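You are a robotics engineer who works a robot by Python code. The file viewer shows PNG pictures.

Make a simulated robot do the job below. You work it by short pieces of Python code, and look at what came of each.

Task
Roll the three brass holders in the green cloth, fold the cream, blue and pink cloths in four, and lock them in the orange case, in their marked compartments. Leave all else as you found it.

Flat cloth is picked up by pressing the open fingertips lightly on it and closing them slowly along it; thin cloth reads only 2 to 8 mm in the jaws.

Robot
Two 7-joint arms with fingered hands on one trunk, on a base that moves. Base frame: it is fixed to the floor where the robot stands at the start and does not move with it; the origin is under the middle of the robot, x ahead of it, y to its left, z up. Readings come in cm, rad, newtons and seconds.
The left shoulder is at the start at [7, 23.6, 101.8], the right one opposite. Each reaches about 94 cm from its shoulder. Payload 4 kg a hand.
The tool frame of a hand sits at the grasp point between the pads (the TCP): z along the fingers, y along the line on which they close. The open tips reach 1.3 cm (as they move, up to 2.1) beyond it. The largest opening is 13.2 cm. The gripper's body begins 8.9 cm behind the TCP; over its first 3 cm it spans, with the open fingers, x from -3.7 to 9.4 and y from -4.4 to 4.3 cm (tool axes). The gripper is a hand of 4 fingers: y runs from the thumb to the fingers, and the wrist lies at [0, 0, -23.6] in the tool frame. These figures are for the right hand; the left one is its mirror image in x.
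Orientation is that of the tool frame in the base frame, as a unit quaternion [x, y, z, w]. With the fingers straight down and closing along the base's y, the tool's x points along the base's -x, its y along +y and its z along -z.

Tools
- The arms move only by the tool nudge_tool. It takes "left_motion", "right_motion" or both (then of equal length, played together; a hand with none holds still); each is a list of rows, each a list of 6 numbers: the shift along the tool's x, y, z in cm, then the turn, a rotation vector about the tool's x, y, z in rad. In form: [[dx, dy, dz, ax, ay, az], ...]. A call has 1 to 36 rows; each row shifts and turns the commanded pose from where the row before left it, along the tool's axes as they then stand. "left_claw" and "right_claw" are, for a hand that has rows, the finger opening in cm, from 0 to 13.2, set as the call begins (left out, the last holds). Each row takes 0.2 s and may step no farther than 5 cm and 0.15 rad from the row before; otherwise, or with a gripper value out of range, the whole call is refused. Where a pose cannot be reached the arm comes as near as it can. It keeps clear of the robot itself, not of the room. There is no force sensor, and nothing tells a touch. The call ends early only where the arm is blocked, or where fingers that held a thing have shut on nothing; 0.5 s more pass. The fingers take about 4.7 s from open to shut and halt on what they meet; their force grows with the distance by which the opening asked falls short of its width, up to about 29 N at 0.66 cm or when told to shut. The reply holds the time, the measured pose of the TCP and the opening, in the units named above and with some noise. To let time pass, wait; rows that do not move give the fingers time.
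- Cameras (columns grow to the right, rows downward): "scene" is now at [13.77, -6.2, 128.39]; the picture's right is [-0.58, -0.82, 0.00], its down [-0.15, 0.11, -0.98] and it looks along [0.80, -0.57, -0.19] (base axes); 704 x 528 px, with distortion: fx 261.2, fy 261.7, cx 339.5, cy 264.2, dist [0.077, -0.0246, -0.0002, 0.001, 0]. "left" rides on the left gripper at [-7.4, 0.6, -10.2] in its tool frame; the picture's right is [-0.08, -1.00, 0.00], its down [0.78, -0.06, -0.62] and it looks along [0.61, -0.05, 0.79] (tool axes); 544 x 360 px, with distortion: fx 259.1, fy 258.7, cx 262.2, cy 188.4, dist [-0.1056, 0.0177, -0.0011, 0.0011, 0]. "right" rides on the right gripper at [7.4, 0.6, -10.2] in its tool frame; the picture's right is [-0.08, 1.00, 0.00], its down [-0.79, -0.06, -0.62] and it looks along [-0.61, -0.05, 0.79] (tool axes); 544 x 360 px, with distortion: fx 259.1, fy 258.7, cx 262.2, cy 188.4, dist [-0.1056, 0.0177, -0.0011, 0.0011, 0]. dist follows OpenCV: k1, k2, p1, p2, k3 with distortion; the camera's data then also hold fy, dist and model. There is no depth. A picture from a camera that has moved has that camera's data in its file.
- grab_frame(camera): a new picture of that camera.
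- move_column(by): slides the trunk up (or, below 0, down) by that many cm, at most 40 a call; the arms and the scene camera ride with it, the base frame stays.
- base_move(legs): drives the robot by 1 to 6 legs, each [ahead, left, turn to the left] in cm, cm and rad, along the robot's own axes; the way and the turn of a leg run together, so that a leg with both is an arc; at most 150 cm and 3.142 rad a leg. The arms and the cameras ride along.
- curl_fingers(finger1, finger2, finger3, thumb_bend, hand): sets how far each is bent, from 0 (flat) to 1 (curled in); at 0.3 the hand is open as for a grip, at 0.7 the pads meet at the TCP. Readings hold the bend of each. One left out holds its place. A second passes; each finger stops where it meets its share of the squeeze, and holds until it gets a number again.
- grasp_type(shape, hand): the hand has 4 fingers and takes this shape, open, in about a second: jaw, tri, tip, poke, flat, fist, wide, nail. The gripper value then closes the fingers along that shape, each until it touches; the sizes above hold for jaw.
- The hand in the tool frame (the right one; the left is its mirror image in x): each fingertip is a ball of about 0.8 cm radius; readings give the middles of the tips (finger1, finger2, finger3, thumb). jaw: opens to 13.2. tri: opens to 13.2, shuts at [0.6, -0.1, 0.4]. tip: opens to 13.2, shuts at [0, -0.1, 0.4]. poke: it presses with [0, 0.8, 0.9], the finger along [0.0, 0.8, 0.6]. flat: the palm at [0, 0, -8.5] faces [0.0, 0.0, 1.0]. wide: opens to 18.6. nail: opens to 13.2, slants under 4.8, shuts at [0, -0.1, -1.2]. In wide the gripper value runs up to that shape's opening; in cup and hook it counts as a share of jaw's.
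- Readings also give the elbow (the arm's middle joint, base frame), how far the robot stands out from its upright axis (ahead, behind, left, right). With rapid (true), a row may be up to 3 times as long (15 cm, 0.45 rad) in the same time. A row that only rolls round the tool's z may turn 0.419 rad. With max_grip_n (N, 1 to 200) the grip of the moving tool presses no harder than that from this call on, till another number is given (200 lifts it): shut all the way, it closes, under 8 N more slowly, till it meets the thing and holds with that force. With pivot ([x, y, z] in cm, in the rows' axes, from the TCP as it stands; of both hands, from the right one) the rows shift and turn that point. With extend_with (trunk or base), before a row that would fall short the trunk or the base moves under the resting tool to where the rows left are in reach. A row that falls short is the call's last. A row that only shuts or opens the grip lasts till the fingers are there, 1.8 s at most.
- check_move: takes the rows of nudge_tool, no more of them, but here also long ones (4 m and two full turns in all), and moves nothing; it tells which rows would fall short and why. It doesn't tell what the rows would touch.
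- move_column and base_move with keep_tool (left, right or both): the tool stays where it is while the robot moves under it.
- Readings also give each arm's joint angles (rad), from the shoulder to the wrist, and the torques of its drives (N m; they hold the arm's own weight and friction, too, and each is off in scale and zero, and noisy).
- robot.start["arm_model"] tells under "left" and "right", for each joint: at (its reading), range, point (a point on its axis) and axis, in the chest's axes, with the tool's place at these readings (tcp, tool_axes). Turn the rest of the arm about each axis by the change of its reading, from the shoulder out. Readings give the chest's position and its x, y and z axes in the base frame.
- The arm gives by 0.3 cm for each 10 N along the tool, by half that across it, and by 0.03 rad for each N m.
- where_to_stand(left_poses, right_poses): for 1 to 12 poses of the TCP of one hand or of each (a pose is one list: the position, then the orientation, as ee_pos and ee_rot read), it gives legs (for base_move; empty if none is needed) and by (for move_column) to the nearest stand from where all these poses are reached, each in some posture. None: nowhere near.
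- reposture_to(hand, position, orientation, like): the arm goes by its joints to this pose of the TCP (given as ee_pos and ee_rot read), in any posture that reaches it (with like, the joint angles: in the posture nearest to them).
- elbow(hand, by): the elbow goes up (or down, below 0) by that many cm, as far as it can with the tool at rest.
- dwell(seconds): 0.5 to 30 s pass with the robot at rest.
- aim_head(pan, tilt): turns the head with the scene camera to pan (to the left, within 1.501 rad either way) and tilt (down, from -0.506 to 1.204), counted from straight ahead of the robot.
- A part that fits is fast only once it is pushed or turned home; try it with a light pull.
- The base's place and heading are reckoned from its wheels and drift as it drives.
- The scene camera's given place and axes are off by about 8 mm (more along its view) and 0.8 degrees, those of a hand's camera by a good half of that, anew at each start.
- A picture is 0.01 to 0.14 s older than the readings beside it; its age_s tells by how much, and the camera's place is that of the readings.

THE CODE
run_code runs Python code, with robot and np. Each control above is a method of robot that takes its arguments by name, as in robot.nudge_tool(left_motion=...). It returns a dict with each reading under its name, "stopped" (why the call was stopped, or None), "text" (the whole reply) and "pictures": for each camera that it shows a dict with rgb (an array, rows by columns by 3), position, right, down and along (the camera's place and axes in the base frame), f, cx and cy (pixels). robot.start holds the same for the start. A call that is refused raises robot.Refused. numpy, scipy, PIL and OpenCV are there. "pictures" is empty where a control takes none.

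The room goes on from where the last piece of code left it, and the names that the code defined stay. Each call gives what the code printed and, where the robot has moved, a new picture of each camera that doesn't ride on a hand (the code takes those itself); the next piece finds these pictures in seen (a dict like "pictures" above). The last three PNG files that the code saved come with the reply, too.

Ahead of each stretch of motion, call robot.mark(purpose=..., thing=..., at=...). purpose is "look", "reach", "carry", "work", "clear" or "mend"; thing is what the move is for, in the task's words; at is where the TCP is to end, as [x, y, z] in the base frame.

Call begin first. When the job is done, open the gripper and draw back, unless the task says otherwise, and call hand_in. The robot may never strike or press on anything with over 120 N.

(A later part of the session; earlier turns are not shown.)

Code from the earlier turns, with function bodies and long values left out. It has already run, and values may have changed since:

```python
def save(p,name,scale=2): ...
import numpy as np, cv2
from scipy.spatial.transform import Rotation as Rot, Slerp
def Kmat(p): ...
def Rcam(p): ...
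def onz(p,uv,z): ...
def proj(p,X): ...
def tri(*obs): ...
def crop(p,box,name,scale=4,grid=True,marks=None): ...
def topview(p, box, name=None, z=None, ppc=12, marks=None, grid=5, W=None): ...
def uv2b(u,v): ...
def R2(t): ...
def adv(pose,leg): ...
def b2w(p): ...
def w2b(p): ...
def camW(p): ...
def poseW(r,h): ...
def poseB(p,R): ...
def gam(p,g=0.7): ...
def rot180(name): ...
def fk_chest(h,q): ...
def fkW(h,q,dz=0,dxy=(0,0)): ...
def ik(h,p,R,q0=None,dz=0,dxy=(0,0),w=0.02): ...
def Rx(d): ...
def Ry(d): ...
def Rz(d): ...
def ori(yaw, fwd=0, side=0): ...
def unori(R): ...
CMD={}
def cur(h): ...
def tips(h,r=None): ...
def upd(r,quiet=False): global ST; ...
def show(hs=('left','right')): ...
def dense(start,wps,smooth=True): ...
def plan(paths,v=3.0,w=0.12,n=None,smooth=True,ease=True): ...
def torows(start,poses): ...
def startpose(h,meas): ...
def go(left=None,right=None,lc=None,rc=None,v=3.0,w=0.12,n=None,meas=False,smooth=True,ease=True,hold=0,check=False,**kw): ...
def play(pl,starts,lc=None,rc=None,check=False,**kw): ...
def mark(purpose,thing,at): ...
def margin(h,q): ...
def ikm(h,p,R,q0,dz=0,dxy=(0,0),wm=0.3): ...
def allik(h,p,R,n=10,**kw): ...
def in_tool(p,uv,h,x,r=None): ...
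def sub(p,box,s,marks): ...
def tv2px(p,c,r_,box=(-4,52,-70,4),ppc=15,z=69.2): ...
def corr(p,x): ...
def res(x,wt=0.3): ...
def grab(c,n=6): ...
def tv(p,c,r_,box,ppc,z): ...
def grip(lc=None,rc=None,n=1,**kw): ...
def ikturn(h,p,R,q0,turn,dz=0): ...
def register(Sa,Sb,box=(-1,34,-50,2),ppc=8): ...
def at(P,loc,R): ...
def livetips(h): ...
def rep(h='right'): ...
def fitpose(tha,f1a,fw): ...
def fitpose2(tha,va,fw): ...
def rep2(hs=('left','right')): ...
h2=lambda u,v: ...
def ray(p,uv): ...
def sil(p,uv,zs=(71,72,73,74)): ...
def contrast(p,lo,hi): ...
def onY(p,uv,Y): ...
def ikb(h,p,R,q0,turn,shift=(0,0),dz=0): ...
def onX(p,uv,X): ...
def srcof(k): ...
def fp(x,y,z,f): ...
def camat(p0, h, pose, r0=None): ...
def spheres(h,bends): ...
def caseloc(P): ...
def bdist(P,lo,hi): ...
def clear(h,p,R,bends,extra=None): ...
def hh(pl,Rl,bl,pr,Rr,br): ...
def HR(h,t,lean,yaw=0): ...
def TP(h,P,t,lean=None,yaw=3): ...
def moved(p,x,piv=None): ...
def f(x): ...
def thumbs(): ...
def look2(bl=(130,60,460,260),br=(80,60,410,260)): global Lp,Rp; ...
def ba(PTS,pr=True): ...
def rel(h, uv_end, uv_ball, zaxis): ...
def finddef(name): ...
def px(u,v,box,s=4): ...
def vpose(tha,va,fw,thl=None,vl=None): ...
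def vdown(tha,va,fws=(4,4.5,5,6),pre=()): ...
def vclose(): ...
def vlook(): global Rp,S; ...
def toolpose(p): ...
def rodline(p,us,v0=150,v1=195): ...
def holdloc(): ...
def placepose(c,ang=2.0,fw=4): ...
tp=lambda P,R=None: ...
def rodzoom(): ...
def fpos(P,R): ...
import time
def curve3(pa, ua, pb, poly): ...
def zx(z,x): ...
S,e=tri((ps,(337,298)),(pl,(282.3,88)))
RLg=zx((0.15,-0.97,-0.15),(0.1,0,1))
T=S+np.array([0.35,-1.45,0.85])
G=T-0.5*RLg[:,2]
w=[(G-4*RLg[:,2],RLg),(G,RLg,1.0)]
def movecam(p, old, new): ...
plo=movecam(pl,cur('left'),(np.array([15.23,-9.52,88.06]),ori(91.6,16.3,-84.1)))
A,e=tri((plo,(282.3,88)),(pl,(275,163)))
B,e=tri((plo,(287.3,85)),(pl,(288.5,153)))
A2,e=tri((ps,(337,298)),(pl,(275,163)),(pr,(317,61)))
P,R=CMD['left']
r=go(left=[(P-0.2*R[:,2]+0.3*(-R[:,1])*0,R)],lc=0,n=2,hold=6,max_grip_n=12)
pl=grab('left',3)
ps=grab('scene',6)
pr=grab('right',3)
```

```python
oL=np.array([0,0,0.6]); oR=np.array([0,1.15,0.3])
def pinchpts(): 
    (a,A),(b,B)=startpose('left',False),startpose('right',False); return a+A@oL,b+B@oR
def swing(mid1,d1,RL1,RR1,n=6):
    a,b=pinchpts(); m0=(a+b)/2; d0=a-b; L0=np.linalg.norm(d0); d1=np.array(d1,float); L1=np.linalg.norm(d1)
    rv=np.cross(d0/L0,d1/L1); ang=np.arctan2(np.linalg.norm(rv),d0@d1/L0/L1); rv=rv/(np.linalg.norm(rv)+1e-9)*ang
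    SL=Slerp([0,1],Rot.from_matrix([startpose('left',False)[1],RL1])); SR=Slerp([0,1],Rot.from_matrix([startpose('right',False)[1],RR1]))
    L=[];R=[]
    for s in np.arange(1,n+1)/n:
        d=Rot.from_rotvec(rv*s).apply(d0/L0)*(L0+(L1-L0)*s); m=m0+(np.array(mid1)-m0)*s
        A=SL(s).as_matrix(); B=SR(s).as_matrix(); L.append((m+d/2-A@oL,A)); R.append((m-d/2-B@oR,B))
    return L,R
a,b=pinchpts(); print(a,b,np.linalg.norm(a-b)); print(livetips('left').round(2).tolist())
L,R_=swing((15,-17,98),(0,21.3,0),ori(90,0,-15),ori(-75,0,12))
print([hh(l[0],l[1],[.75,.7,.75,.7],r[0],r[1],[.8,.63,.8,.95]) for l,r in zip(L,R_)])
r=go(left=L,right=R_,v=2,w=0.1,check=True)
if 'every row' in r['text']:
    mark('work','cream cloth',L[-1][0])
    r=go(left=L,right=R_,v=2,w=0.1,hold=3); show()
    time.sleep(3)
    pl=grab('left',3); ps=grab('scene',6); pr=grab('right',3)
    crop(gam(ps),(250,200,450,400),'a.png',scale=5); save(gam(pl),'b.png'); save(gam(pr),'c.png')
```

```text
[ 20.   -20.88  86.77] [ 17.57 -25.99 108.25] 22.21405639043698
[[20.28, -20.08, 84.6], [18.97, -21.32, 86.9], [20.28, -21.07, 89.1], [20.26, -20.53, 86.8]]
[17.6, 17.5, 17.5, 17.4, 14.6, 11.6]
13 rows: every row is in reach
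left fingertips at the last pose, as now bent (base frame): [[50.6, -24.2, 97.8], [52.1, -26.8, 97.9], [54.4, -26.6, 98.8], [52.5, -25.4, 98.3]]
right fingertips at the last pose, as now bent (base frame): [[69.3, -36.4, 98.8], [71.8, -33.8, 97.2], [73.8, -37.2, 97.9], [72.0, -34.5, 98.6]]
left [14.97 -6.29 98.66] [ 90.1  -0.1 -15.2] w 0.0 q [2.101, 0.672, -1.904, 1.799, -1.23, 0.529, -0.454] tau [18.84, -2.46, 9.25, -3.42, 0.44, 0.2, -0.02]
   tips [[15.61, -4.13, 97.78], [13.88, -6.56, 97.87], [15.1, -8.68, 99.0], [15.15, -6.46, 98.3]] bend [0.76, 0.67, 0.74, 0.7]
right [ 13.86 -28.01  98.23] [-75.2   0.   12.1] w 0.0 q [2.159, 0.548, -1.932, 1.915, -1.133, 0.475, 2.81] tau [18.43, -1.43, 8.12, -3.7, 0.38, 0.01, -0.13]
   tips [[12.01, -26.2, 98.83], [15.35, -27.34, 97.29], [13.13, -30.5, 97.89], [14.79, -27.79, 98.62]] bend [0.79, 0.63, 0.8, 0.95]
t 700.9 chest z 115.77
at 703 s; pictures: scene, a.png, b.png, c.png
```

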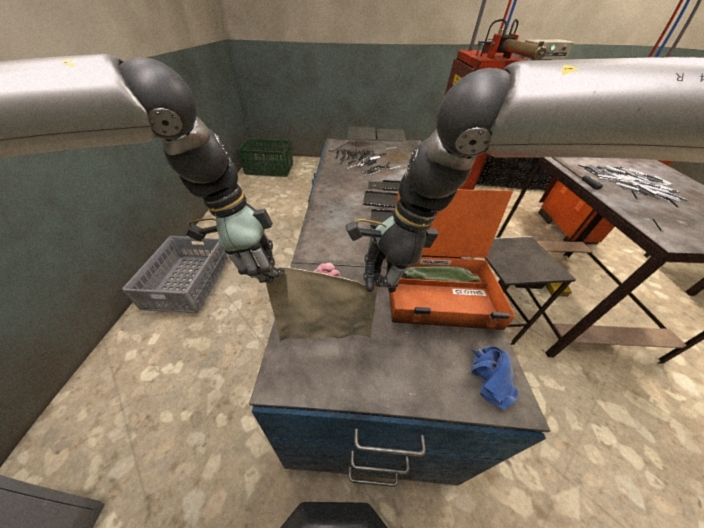

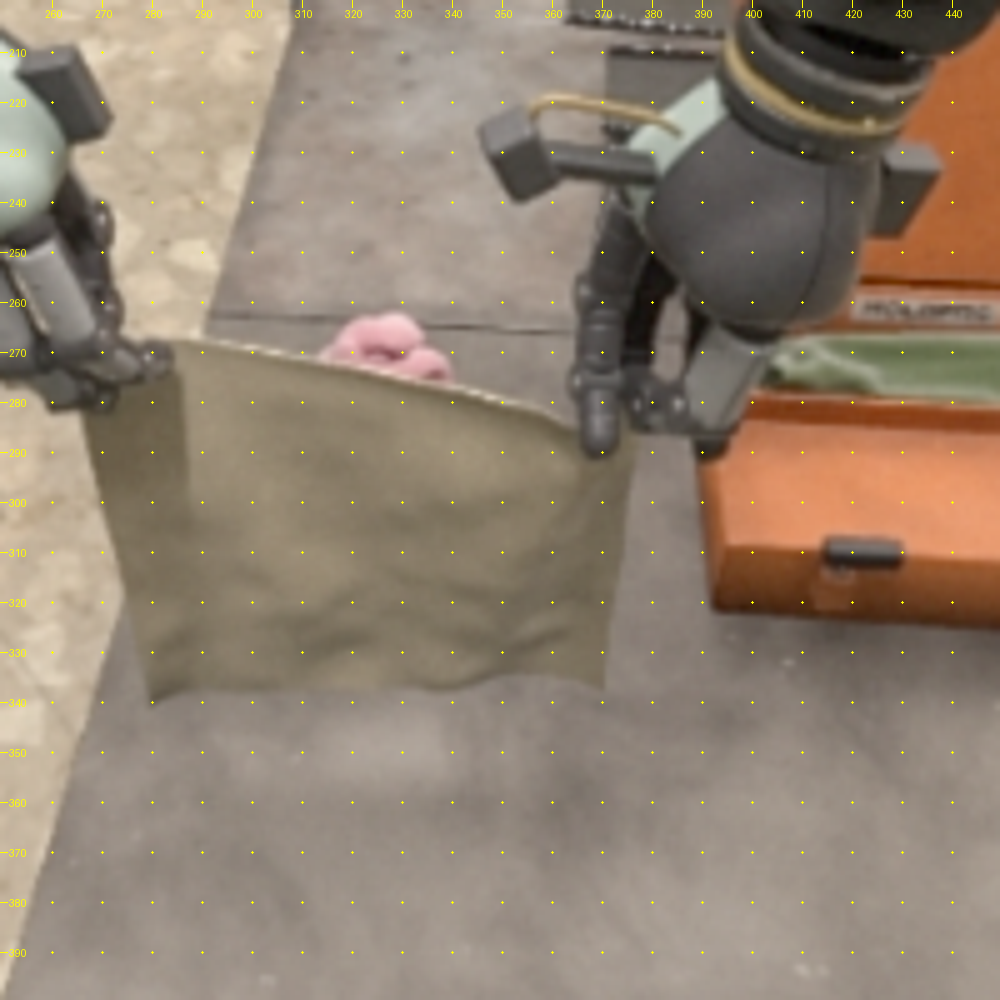

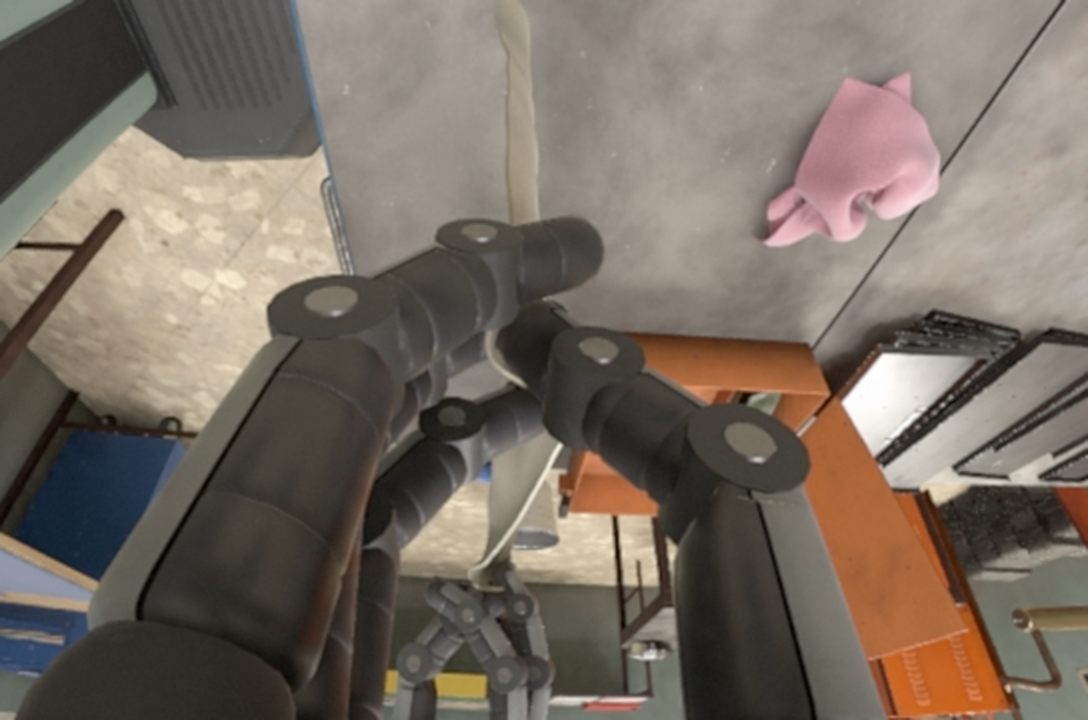

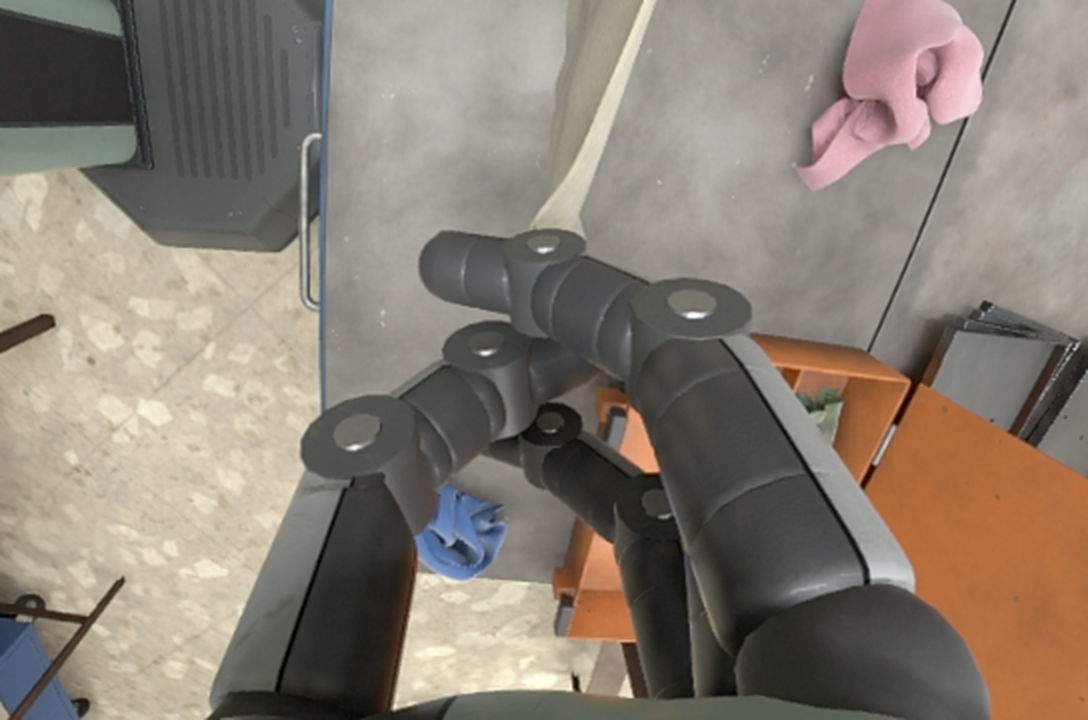

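```python
pl=grab('left',3); ps=grab('scene',8)
crop(contrast(ps,20,150),(250,250,400,360),'a.png',scale=8)
for X in (14,15,16,17): print(X,onX(ps,(280,341),X),onX(ps,(370,338),X),onX(ps,(322,337.5),X))
print(livetips('left').round(2).tolist(),livetips('right').round(2).tolist())
```

```text
14 [14.   -5.09 73.5 ] [ 14.   -28.34  78.23] [ 14.   -16.33  76.7 ]
15 [15.   -4.59 71.72] [ 15.   -28.5   76.59] [ 15.   -16.15  75.02]
16 [16.   -4.08 69.95] [ 16.   -28.65  74.95] [ 16.   -15.96  73.34]
17 [17.   -3.57 68.17] [ 17.   -28.8   73.31] [ 17.   -15.77  71.65]
[[15.63, -4.1, 97.8], [13.86, -6.52, 97.9], [15.1, -8.6, 98.9], [15.21, -6.36, 98.3]] [[12.02, -26.13, 98.8], [15.41, -27.37, 97.2], [13.1, -30.57, 97.9], [14.94, -27.8, 98.7]]
at 703 s; pictures: scene, a.png
```

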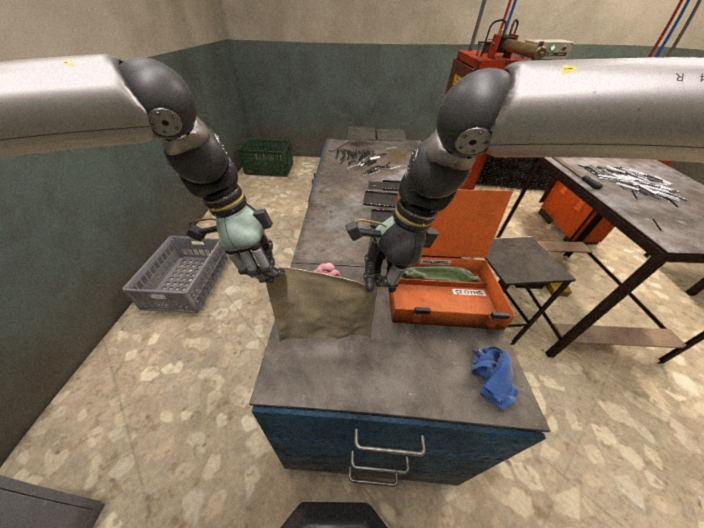

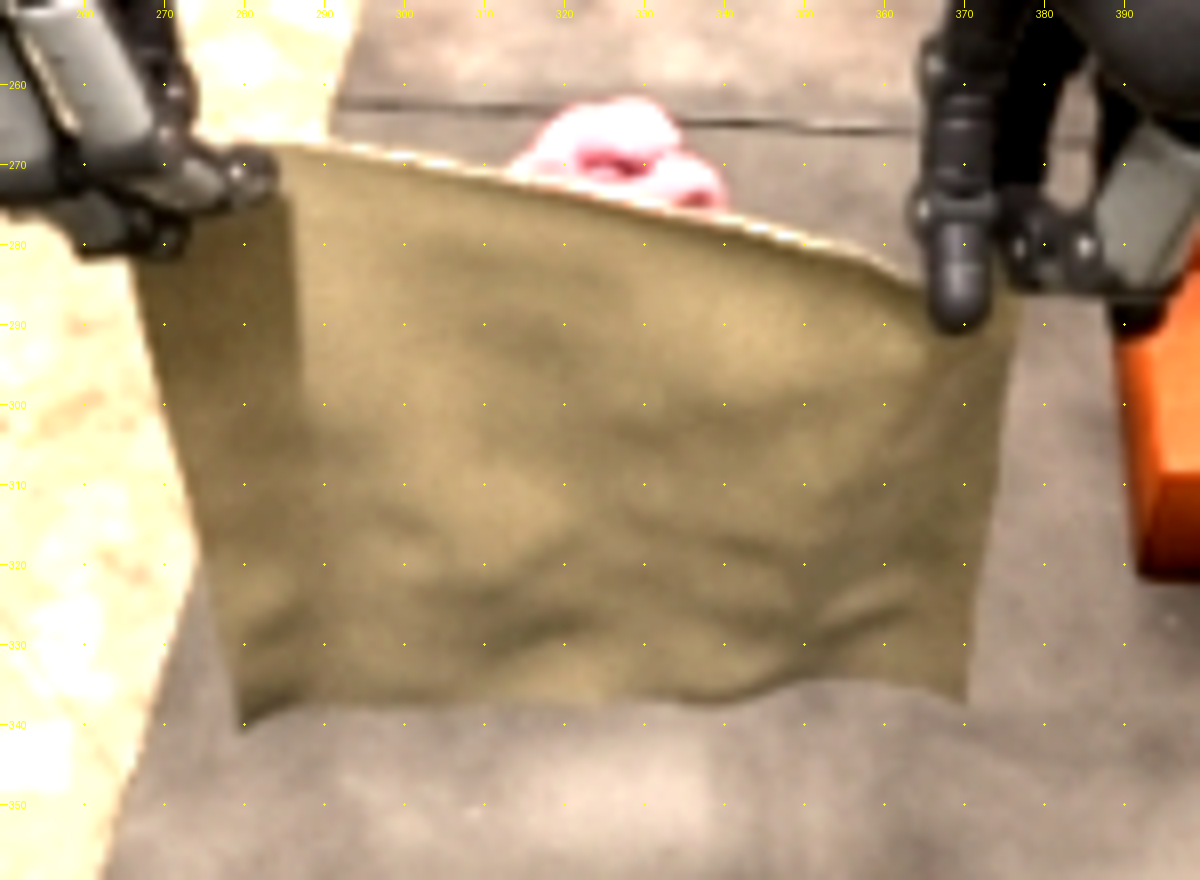

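```python
def both(pts,RLs,RRs,Ym=-17.8,sp=21.4):
    L=[];R=[]
    for (x,z),A,B in zip(pts,RLs,RRs):
        L.append((np.array([x,Ym+sp/2,z])-A@oL,A)); R.append((np.array([x,Ym-sp/2,z])-B@oR,B))
    return L,R
pts=[(9,96.5),(8.5,94.2),(11.5,91.3),(17.5,85.6),(24,80.0)]
L,R_=both(pts,[ori(90,0,-15)]*5,[ori(-78,0,12)]*5)
L=[w+(v,) for w,v in zip(L,(1.5,0.8,1.0,1.4,1.4))]; R_=[w+(v,) for w,v in zip(R_,(1.5,0.8,1.0,1.4,1.4))]
r=go(left=L,right=R_,check=True)
if 'every row' in r['text']:
    mark('work','cream cloth',L[-1][0])
    r=go(left=L,right=R_,hold=1); rep2()
    pl=grab('left',3); ps=grab('scene',8); pr=grab('right',3)
    topview(gam(ps),(0,32,-36,0),'a.png',ppc=28,z=70.1,grid=2); save(gam(pl),'b.png'); save(gam(pr),'c.png')
```

```text
25 rows: every row is in reach
left fingertips at the last pose, as now bent (base frame): [[54.9, -16.3, 79.9], [56.4, -18.8, 79.9], [58.8, -18.5, 81.0], [56.8, -17.5, 80.4]]
right fingertips at the last pose, as now bent (base frame): [[73.7, -28.4, 80.8], [76.3, -25.9, 79.2], [78.1, -29.4, 79.9], [76.5, -26.5, 80.7]]
left cmd z 80.58 meas [24.05 -7.04 80.65] [ 89.9   0.1 -14.9] w 0.0 tau [23.87, 0.38, 8.04, -2.31, 0.5, 0.18, 0.07] tips z [79.78 79.86 80.97 80.29]
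right cmd z 80.24 meas [ 22.94 -28.88  80.2 ] [-77.8   0.2  11.9] w 0.0 tau [22.02, -0.06, 8.42, -1.64, 0.37, 0.02, -0.07] tips z [80.81 79.25 79.87 80.62]
at 709 s; pictures: scene, a.png, b.png, c.png
```

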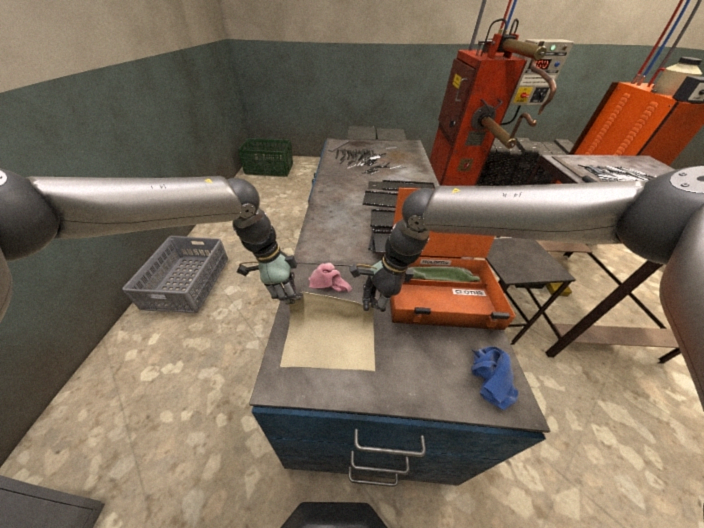

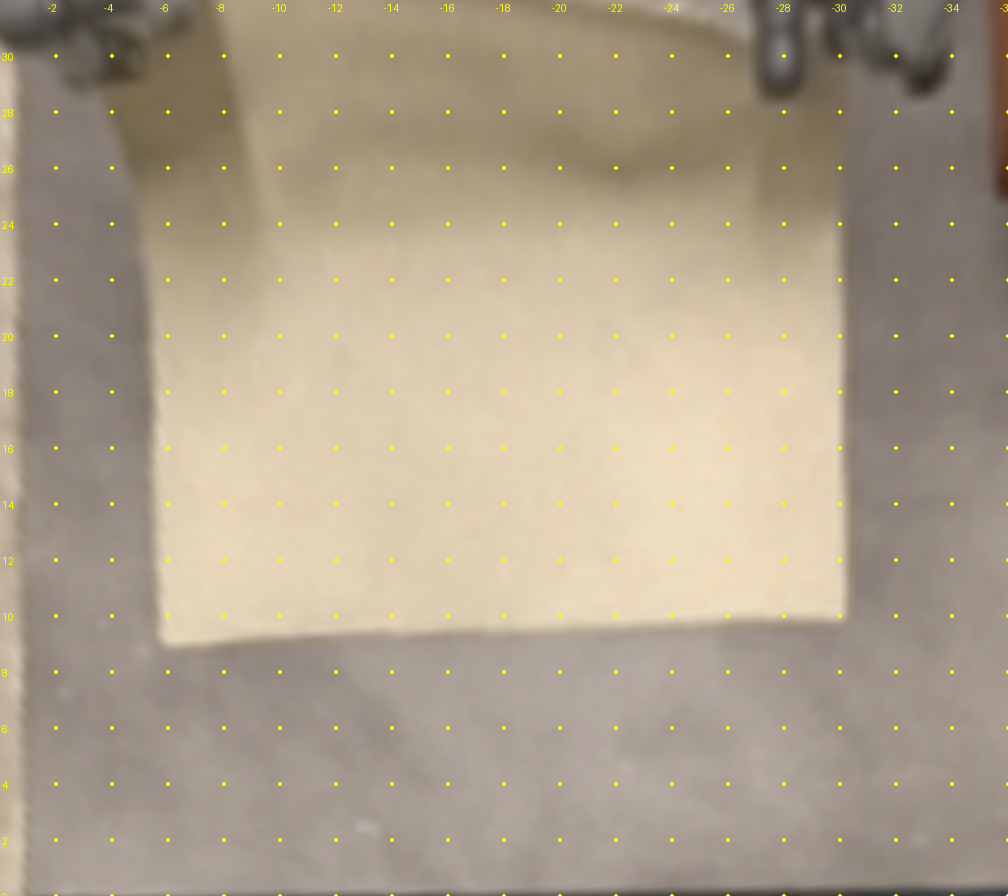

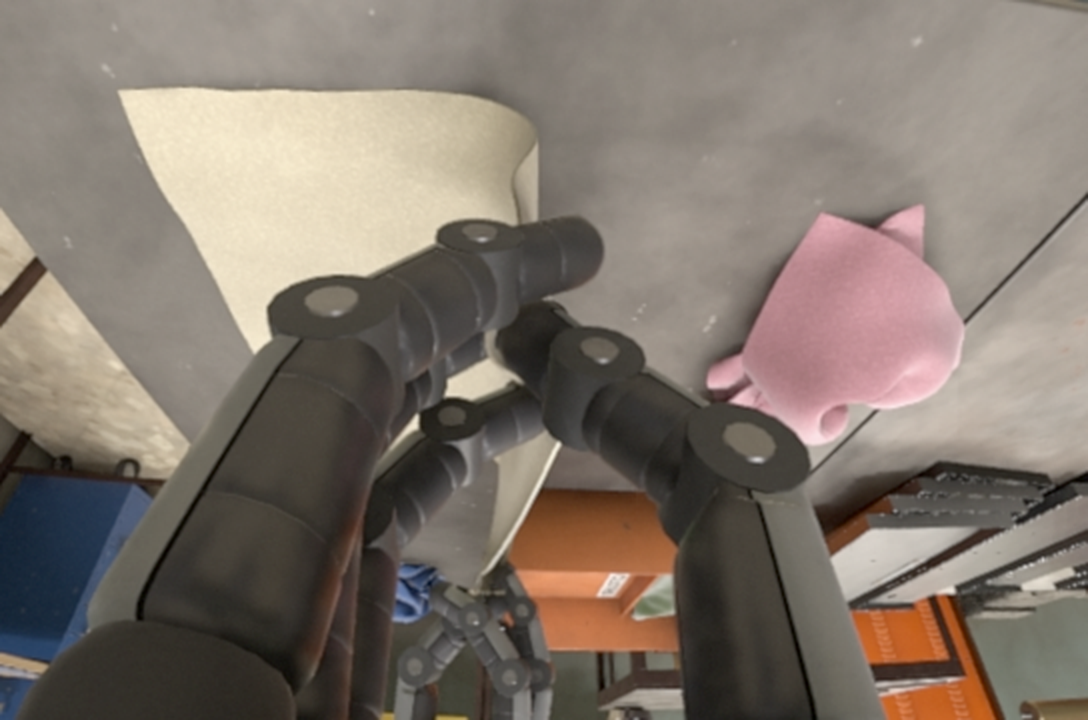

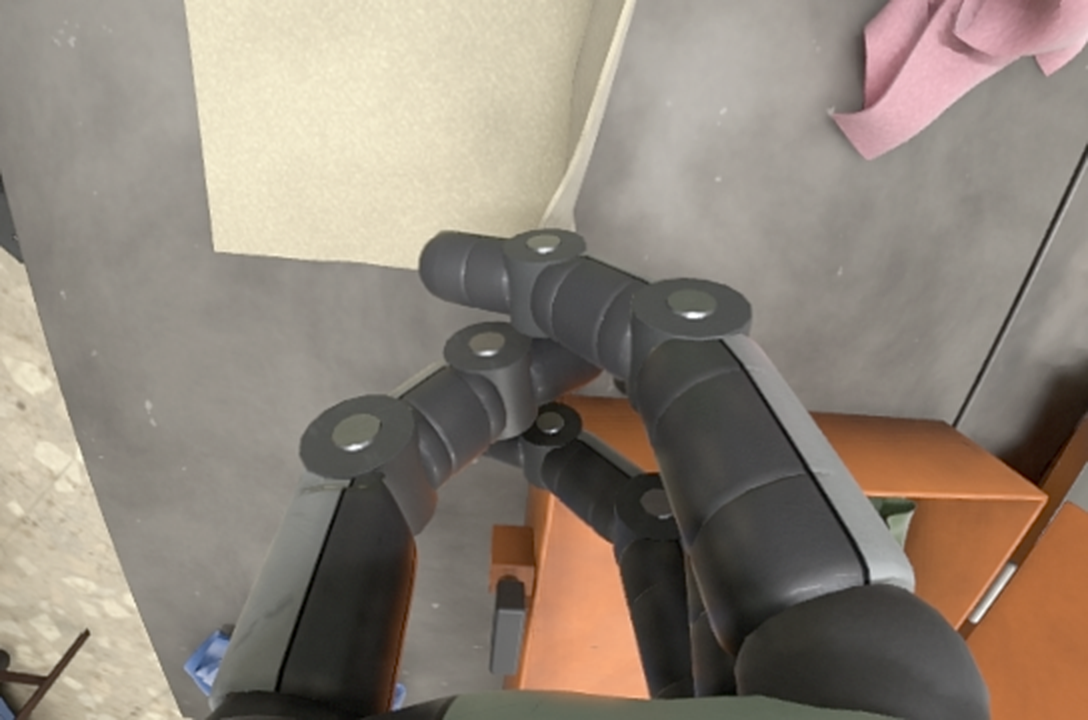

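```python
cl=onz(pl,(59.5,45),70.1); cr=onz(pr,(107,125.5),70.1); print(cl,cr)
def foldpath(cl,cr,dl,dr,RLs,RRs,prof,Yl,Yr):
    L=[];R=[]
    for (dx,z),A,B in zip(prof,RLs,RRs):
        L.append((np.array([cl+dl+dx,Yl,z])-A@oL,A)); R.append((np.array([cr+dr+dx,Yr,z])-B@oR,B))
    return L,R
prof=[(9.8,79.9),(5.8,78.6),(2.3,75.8),(0,72.7)]
L,R_=foldpath((cl[0]+8.9)/2,(cr[0]+9.9)/2,1.6,1.9,[ori(90,f,-14) for f in (12,28,42,50)],[ori(-80,f,11) for f in (14,33,50,58)],prof,-7.15,-28.6)
print([w[0].round(1).tolist() for w in L],[w[0].round(1).tolist() for w in R_])
def low(h,p,R,b):
    sp,nm=spheres(h,b); z=(p+sp[:,:3]@R.T)[:,2]-sp[:,3]; return round(float(z.min()),2),nm[z.argmin()]
print(low('left',*L[-1],[.76,.67,.74,.7]),low('right',*R_[-1],[.79,.63,.8,.8]),low('right',*R_[-1],[.55,.55,.55,.74]))
r=go(left=L,right=R_,v=1.3,w=0.08,check=True)
```

```text
[ 8.65 -6.2  70.1 ] [ 10.06 -30.48  70.1 ]
[[20.0, -7.0, 80.5], [15.9, -7.0, 79.1], [12.3, -7.0, 76.2], [9.9, -7.1, 73.1]] [[20.5, -28.8, 79.9], [16.6, -28.7, 78.2], [13.2, -28.7, 75.1], [11.0, -28.6, 71.9]]
(70.83, 'f2.1') (69.81, 'f3.2') (70.18, 'f4.0')
15 rows: every row is in reach
left fingertips at the last pose, as now bent (base frame): [[49.2, -29.2, 72.9], [51.3, -30.8, 71.8], [53.2, -31.3, 73.5], [51.2, -30.3, 73.1]]
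right fingertips at the last pose, as now bent (base frame): [[68.8, -38.4, 70.9], [71.9, -36.6, 72.7], [73.1, -39.9, 70.7], [71.4, -38.1, 73.0]]
at 709 s; pictures: scene
```

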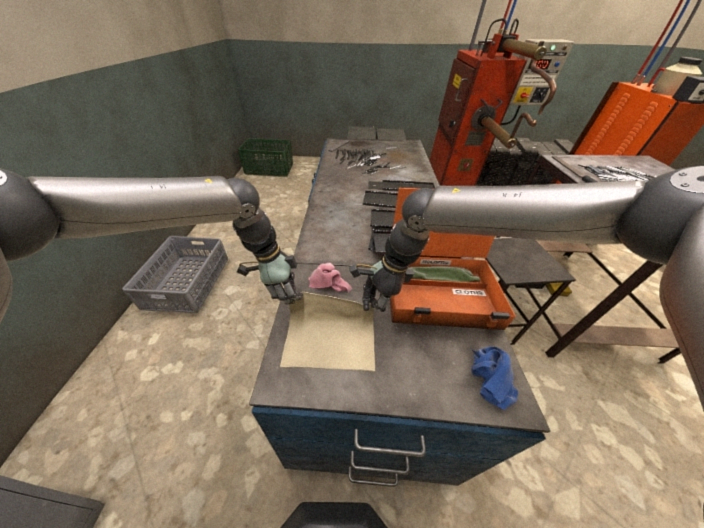

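```python
R_[-1]=(R_[-1][0]+np.array([0.1,0,0.85]),R_[-1][1]); R_[-2]=(R_[-2][0]+np.array([0,0,0.5]),R_[-2][1])
L[-1]=(L[-1][0]+np.array([0,0,-0.2]),L[-1][1])
r=go(left=L,right=R_,v=1.3,w=0.08,check=True)
if 'every row' in r['text']:
    mark('work','cream cloth',L[-1][0])
    r=go(left=L,right=R_,v=1.3,w=0.08,hold=1); rep2()
    pl=grab('left',3); ps=grab('scene',8); pr=grab('right',3)
    topview(gam(ps),(0,32,-36,0),'a.png',ppc=28,z=70.3,grid=2); save(gam(pl),'b.png'); save(gam(pr),'c.png')
```

```text
16 rows: every row is in reach
left fingertips at the last pose, as now bent (base frame): [[49.2, -29.2, 72.7], [51.3, -30.8, 71.6], [53.2, -31.2, 73.4], [51.2, -30.3, 72.9]]
right fingertips at the last pose, as now bent (base frame): [[68.8, -38.3, 71.8], [71.9, -36.6, 73.5], [73.2, -39.8, 71.5], [71.4, -38.0, 73.9]]
left cmd z 72.87 meas [ 9.94 -7.06 72.98] [ 89.8  49.9 -14.1] w 0.0 tau [12.74, 2.47, 5.32, 4.29, 1.37, 0.24, -0.02] tips z [72.72 71.66 73.35 72.96]
right cmd z 72.73 meas [ 11.2  -28.79  72.75] [-80.3  58.2  10.4] w 0.0 tau [15.12, 0.82, 6.4, 4.09, 0.08, -0.92, -0.05] tips z [71.82 73.53 71.61 73.81]
at 713 s; pictures: scene, a.png, b.png, c.png
```

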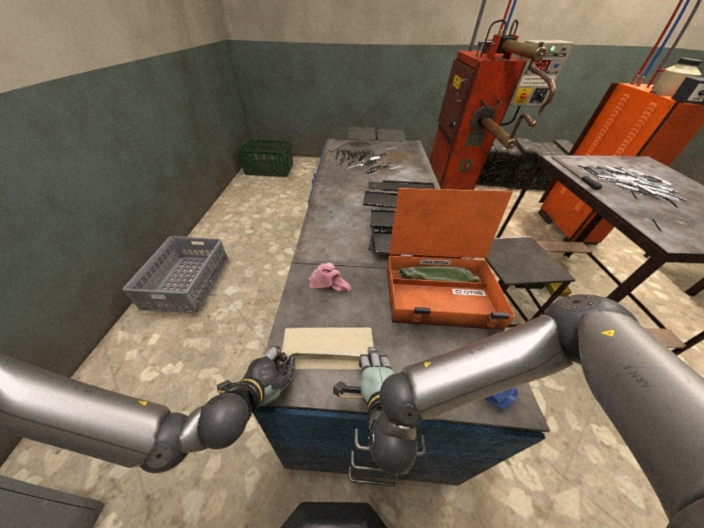

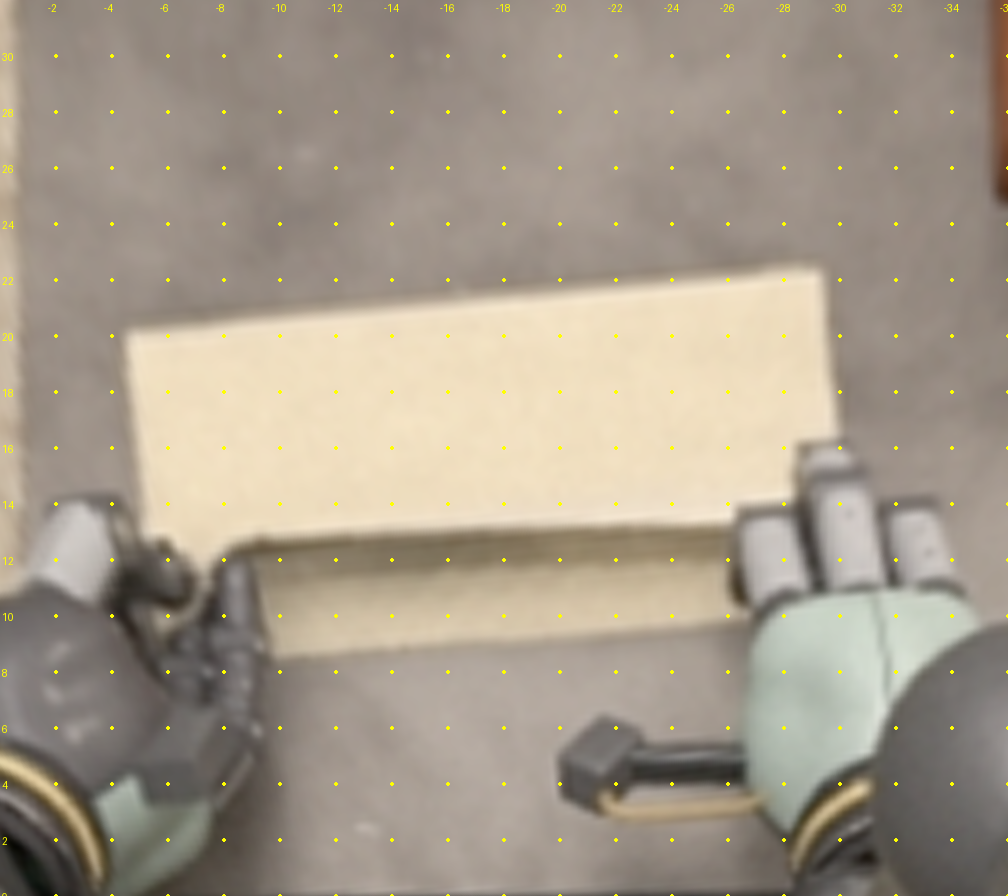

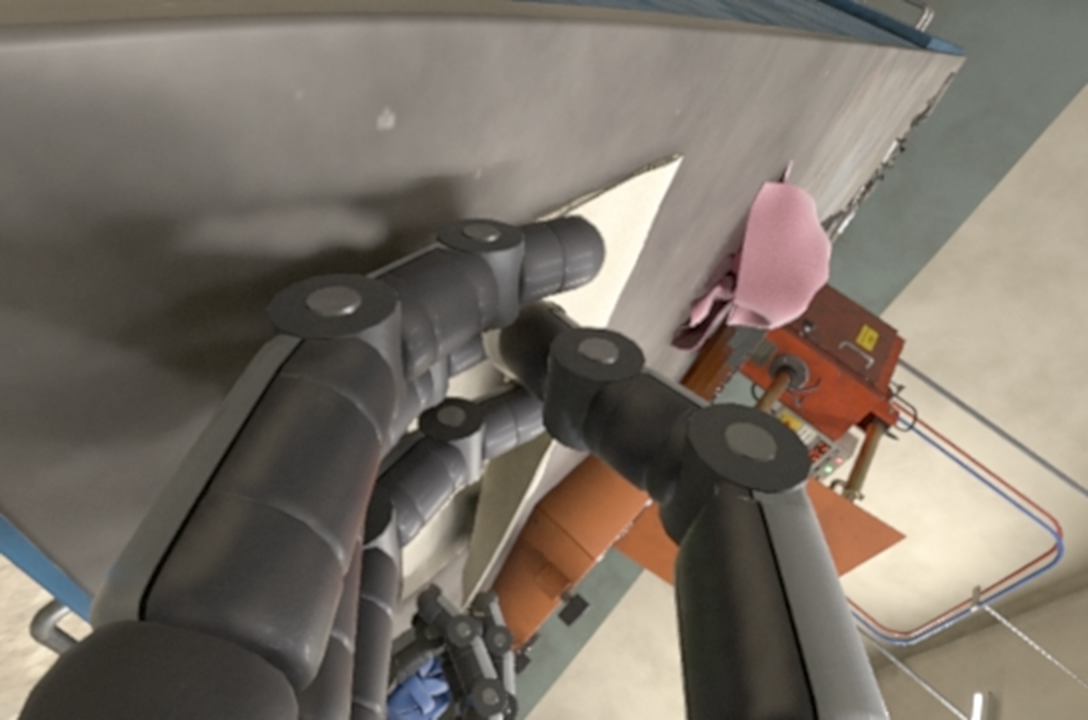

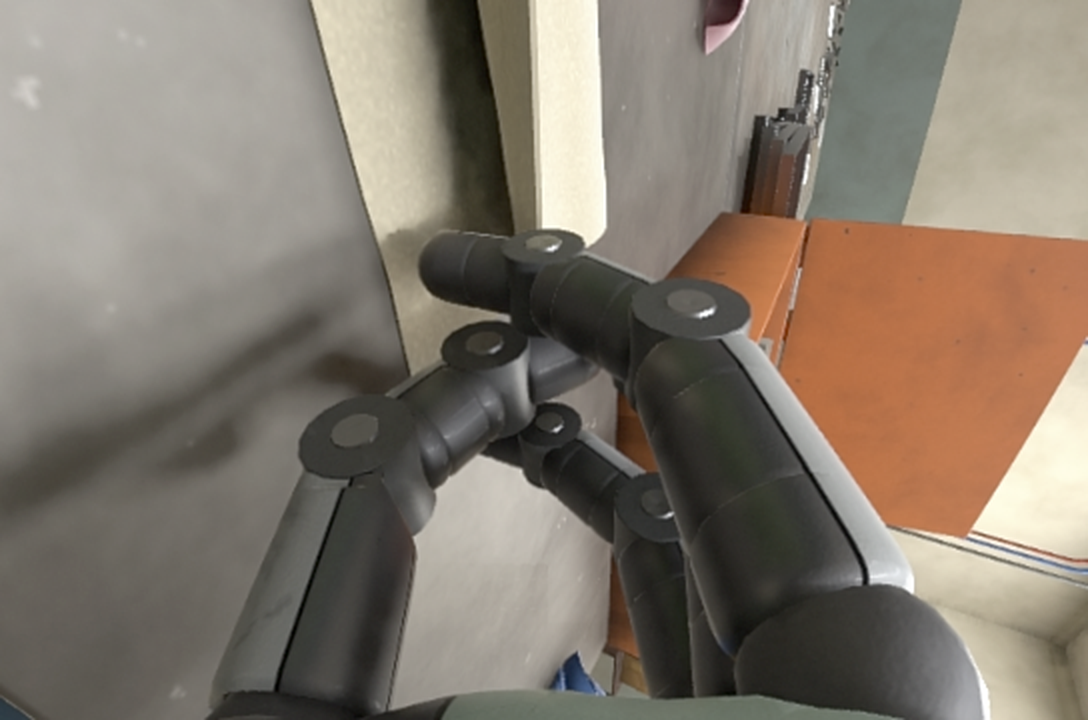

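```python
mark('clear','cream cloth',(5,-7,75))
upd(robot.curl_fingers(finger1=0.67,finger2=0.67,finger3=0.67,thumb_bend=0.55,hand='left'))
upd(robot.curl_fingers(finger1=0.55,finger2=0.55,finger3=0.55,thumb_bend=0.74,hand='right'))
show()
pl=grab('left',3); ps=grab('scene',8); pr=grab('right',3)
topview(gam(ps),(0,32,-36,0),'a.png',ppc=28,z=70.3,grid=2); save(gam(pl),'b.png'); save(gam(pr),'c.png')
```

```text
left [10.02 -7.05 73.16] [ 89.8  50.  -14. ] w 3.52 q [1.225, 0.836, -2.347, 2.227, 0.752, -1.044, -1.665] tau [10.2, 2.18, 3.95, 3.75, 0.57, 0.12, 0.06]
   tips [[9.65, -5.1, 71.49], [9.55, -7.34, 71.91], [9.6, -9.59, 72.52], [12.5, -6.47, 75.42]] bend [0.68, 0.67, 0.67, 0.55]
right [ 11.13 -28.68  72.68] [-80.5  58.   10.2] w 2.75 q [1.23, 0.429, -2.117, 2.112, -0.887, -1.639, 2.971] tau [14.55, -0.33, 6.59, 3.64, 0.26, -0.98, -0.11]
   tips [[13.03, -26.28, 75.28], [13.36, -28.68, 75.2], [13.43, -30.9, 75.08], [10.9, -28.69, 72.41]] bend [0.55, 0.55, 0.55, 0.73]
t 715.7 chest z 115.81
at 716 s; pictures: scene, a.png, b.png, c.png
```

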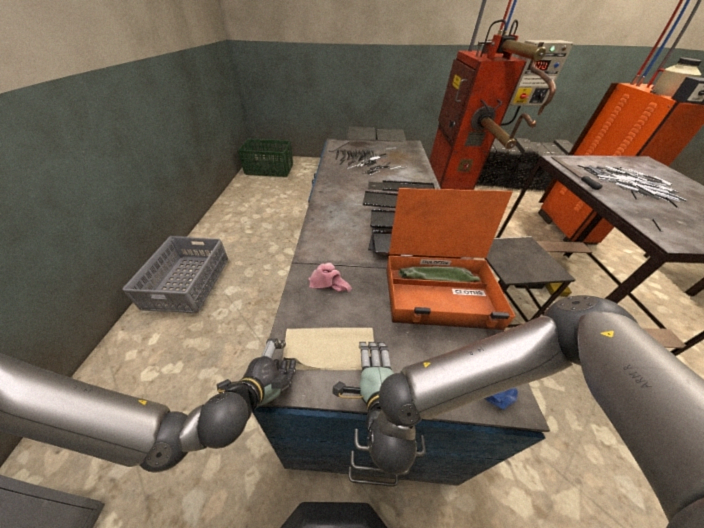

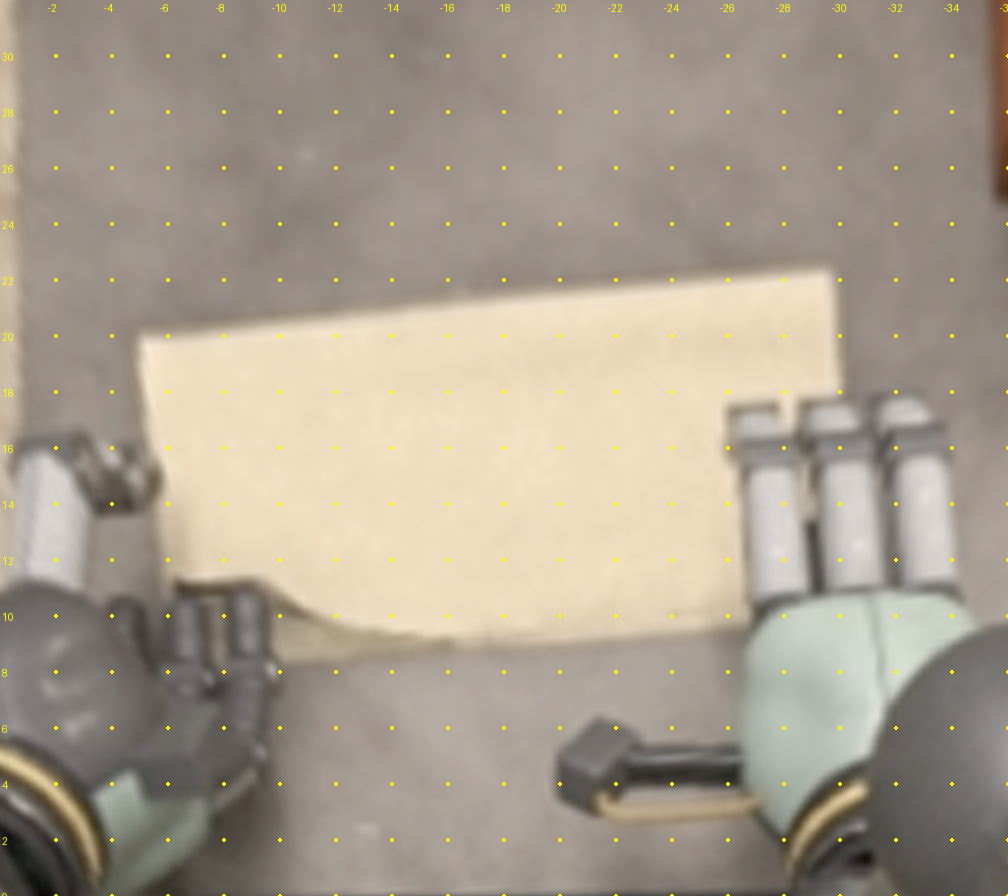

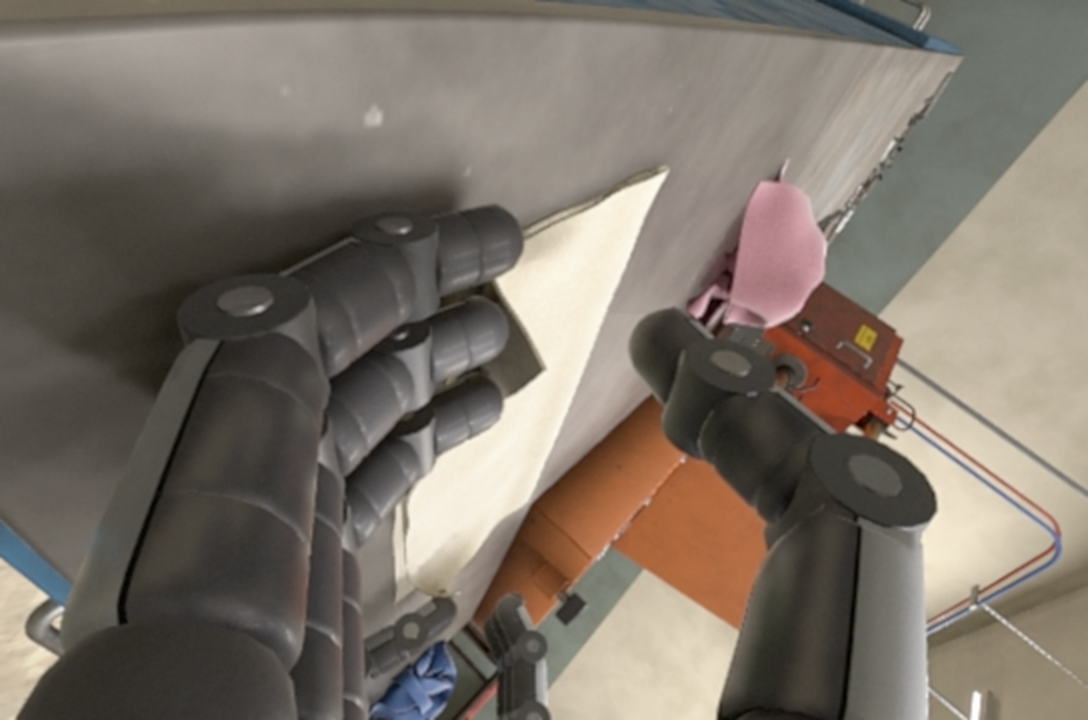

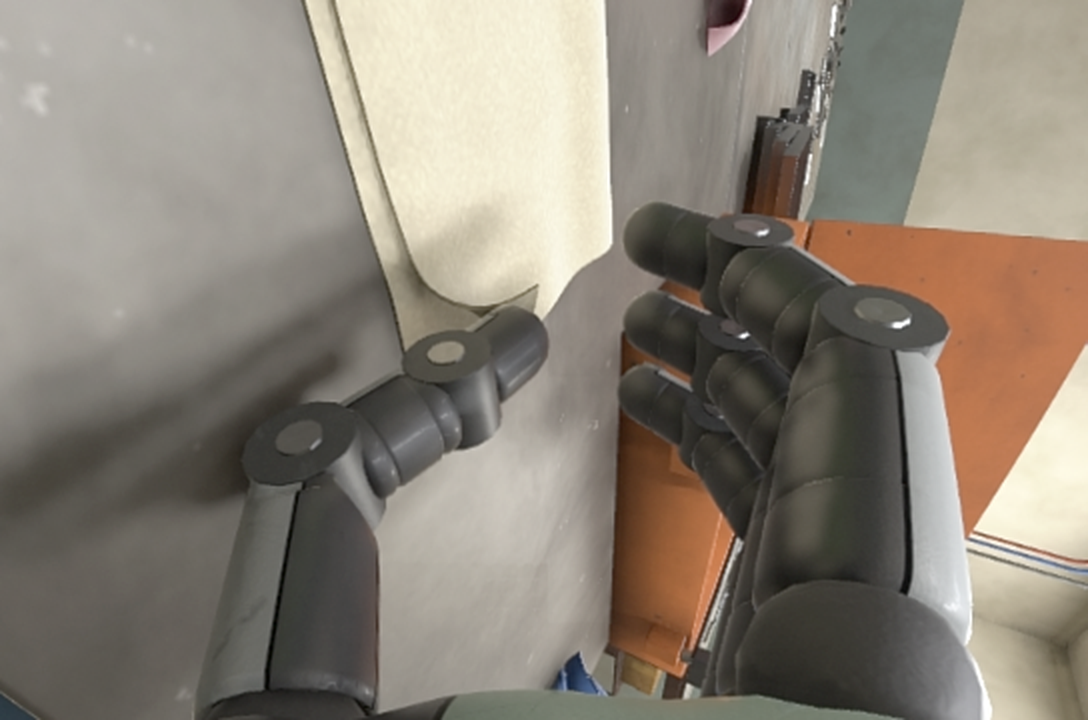

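```python
pL,RL_=CMD['left']; pR,RR_=CMD['right']
L=[(pL+np.array([-3.5,0,0.2]),RL_,1.2),((4.5,-5,77),ori(90,42,-18)),((8,0,85),ori(90,20,-40)),((12,1,86),ori(90,5,-50))]
R_=[(pR+np.array([-3.8,0,0.2]),RR_,1.2),((6,-28,77),ori(-72,46,8)),((10.5,-22,82),ori(-35,18,3)),((14.5,-18,80),ori(4,0,0))]
r=go(left=L,right=R_,v=2.5,w=0.13,check=True)
if 'every row' in r['text']:
    mark('reach','cream cloth',(15.2,-17.8,71.2))
    r=go(left=L[:1],right=R_[:1],ease=False,n=4)
    r=go(left=L[1:],right=R_[1:],v=2.5,w=0.13,lc=6,rc=6.4); show()
    pl=grab('left',3); ps=grab('scene',8); pr=grab('right',4)
    topview(gam(pr),(4,28,-36,0),'a.png',ppc=28,z=70.3,grid=2); save(gam(pl),'b.png'); save(gam(pr),'c.png')
```

```text
19 rows: right hand would fall short: row 13, 14, 15, 16, 17, 18 (row 13: joint 6 at its end (1 is at the shoulder); short by 0.8 cm and 0.087 rad; another posture of the arm reaches the last pose; with extend_with the robot looks for a place from which the rows are in reach)
left fingertips at the last pose, as now bent (base frame): [[43.2, -26.0, 83.9], [44.4, -26.8, 85.7], [45.8, -27.4, 87.4], [46.0, -22.4, 86.0]]
right fingertips at the last pose, as now bent (base frame): [[59.1, -31.9, 79.5], [59.8, -29.7, 79.4], [60.7, -27.6, 79.5], [63.2, -30.9, 80.0]]
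at 716 s; pictures: scene
```

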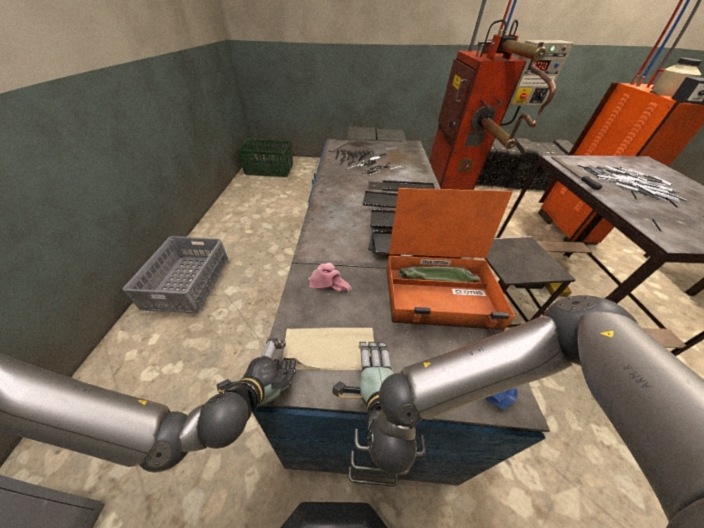

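```python
for name,R_ in [('a',[(pR+np.array([-3.0,-0.5,0.2]),ori(-80,48,10),1.2),((8,-29,77),ori(-78,34,10)),((12,-23,81),ori(-50,10,5)),((14.5,-18,80),ori(4,0,0))]),
               ('b',[(pR+np.array([-3.0,-0.5,0.2]),ori(-80,46,14),1.2),((8,-29,77),ori(-70,30,18)),((12,-23,81),ori(-40,8,10)),((14.5,-18,80),ori(4,0,0))])]:
    r=go(left=L,right=R_,v=2.5,w=0.13,check=True)
    if 'every row' in r['text']: break
print(name, low('right',*R_[0][:2],[.55,.55,.55,.74]))
```

```text
19 rows: right hand would fall short: row 10, 11, 12, 13, 14, 15, 16, 17, 18 (row 10: joint 6 at its end (1 is at the shoulder); short by 0.5 cm and 0.035 rad; another posture of the arm reaches the last pose; with extend_with the robot looks for a place from which the rows are in reach)
left fingertips at the last pose, as now bent (base frame): [[43.2, -26.0, 83.9], [44.5, -26.8, 85.7], [45.8, -27.4, 87.4], [46.0, -22.4, 86.0]]
right fingertips at the last pose, as now bent (base frame): [[59.1, -31.9, 79.5], [59.8, -29.7, 79.4], [60.7, -27.6, 79.5], [63.2, -30.9, 80.0]]
18 rows: every row is in reach
left fingertips at the last pose, as now bent (base frame): [[43.2, -26.0, 83.9], [44.4, -26.8, 85.7], [45.8, -27.4, 87.4], [46.0, -22.4, 86.0]]
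right fingertips at the last pose, as now bent (base frame): [[59.1, -31.9, 79.5], [59.8, -29.7, 79.4], [60.7, -27.6, 79.5], [63.2, -31.0, 80.0]]
b (71.75, 'f4.1')
at 716 s; pictures: scene
```

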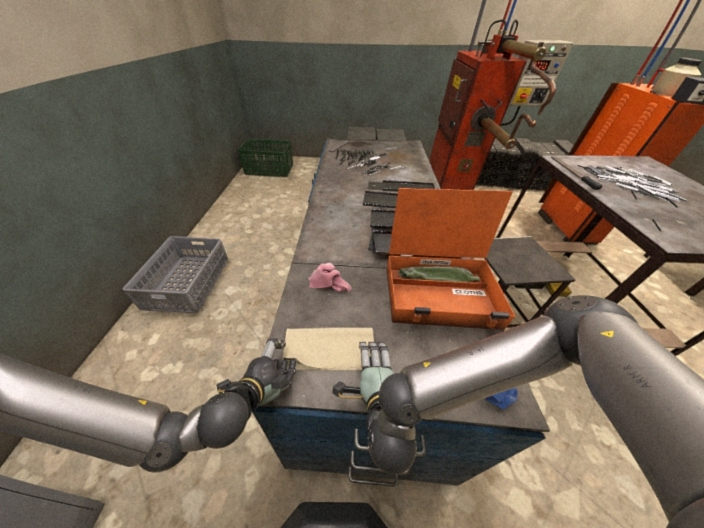

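```python
mark('reach','cream cloth',(15.2,-17.8,71.2))
r=go(left=L[:1],right=R_[:1],ease=False,n=4)
r=go(left=L[1:],right=R_[1:],v=2.5,w=0.13,check=True)
if 'every row' in r['text']:
    r=go(left=L[1:],right=R_[1:],v=2.5,w=0.13,lc=6,rc=6.4)
show()
pl=grab('left',3); ps=grab('scene',8); pr=grab('right',4)
topview(gam(pr),(4,28,-36,0),'a.png',ppc=28,z=70.3,grid=2); save(gam(pl),'b.png'); save(gam(pr),'c.png')
```

```text
15 rows: every row is in reach
left fingertips at the last pose, as now bent (base frame): [[43.1, -26.2, 83.9], [44.5, -26.8, 85.7], [45.8, -27.4, 87.4], [46.0, -22.4, 86.0]]
right fingertips at the last pose, as now bent (base frame): [[59.1, -31.9, 79.5], [59.8, -29.7, 79.4], [60.7, -27.6, 79.5], [63.2, -31.0, 80.0]]
left [12.    0.97 86.1 ] [ 89.9   4.9 -50.2] w 5.95 q [1.623, 1.213, -1.895, 1.831, -0.691, 0.618, -0.817] tau [15.36, -0.28, 10.0, -0.06, 1.22, 0.39, -0.05]
   tips [[8.28, 1.73, 83.74], [8.27, 0.42, 85.55], [8.21, -1.14, 87.32], [16.0, 0.91, 86.08]] bend [0.52, 0.52, 0.52, 0.52]
right [ 14.53 -17.98  79.99] [ 4.2  0.1 -0.2] w 6.37 q [1.737, 0.082, -1.939, 1.529, -1.223, 0.173, 1.447] tau [20.32, 0.75, 8.45, -1.24, 0.11, -0.07, -0.07]
   tips [[11.94, -14.2, 79.41], [14.2, -13.97, 79.47], [16.46, -13.79, 79.48], [14.83, -22.18, 79.55]] bend [0.51, 0.51, 0.51, 0.51]
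t 720.7 chest z 115.76
at 721 s; pictures: scene, a.png, b.png, c.png
```

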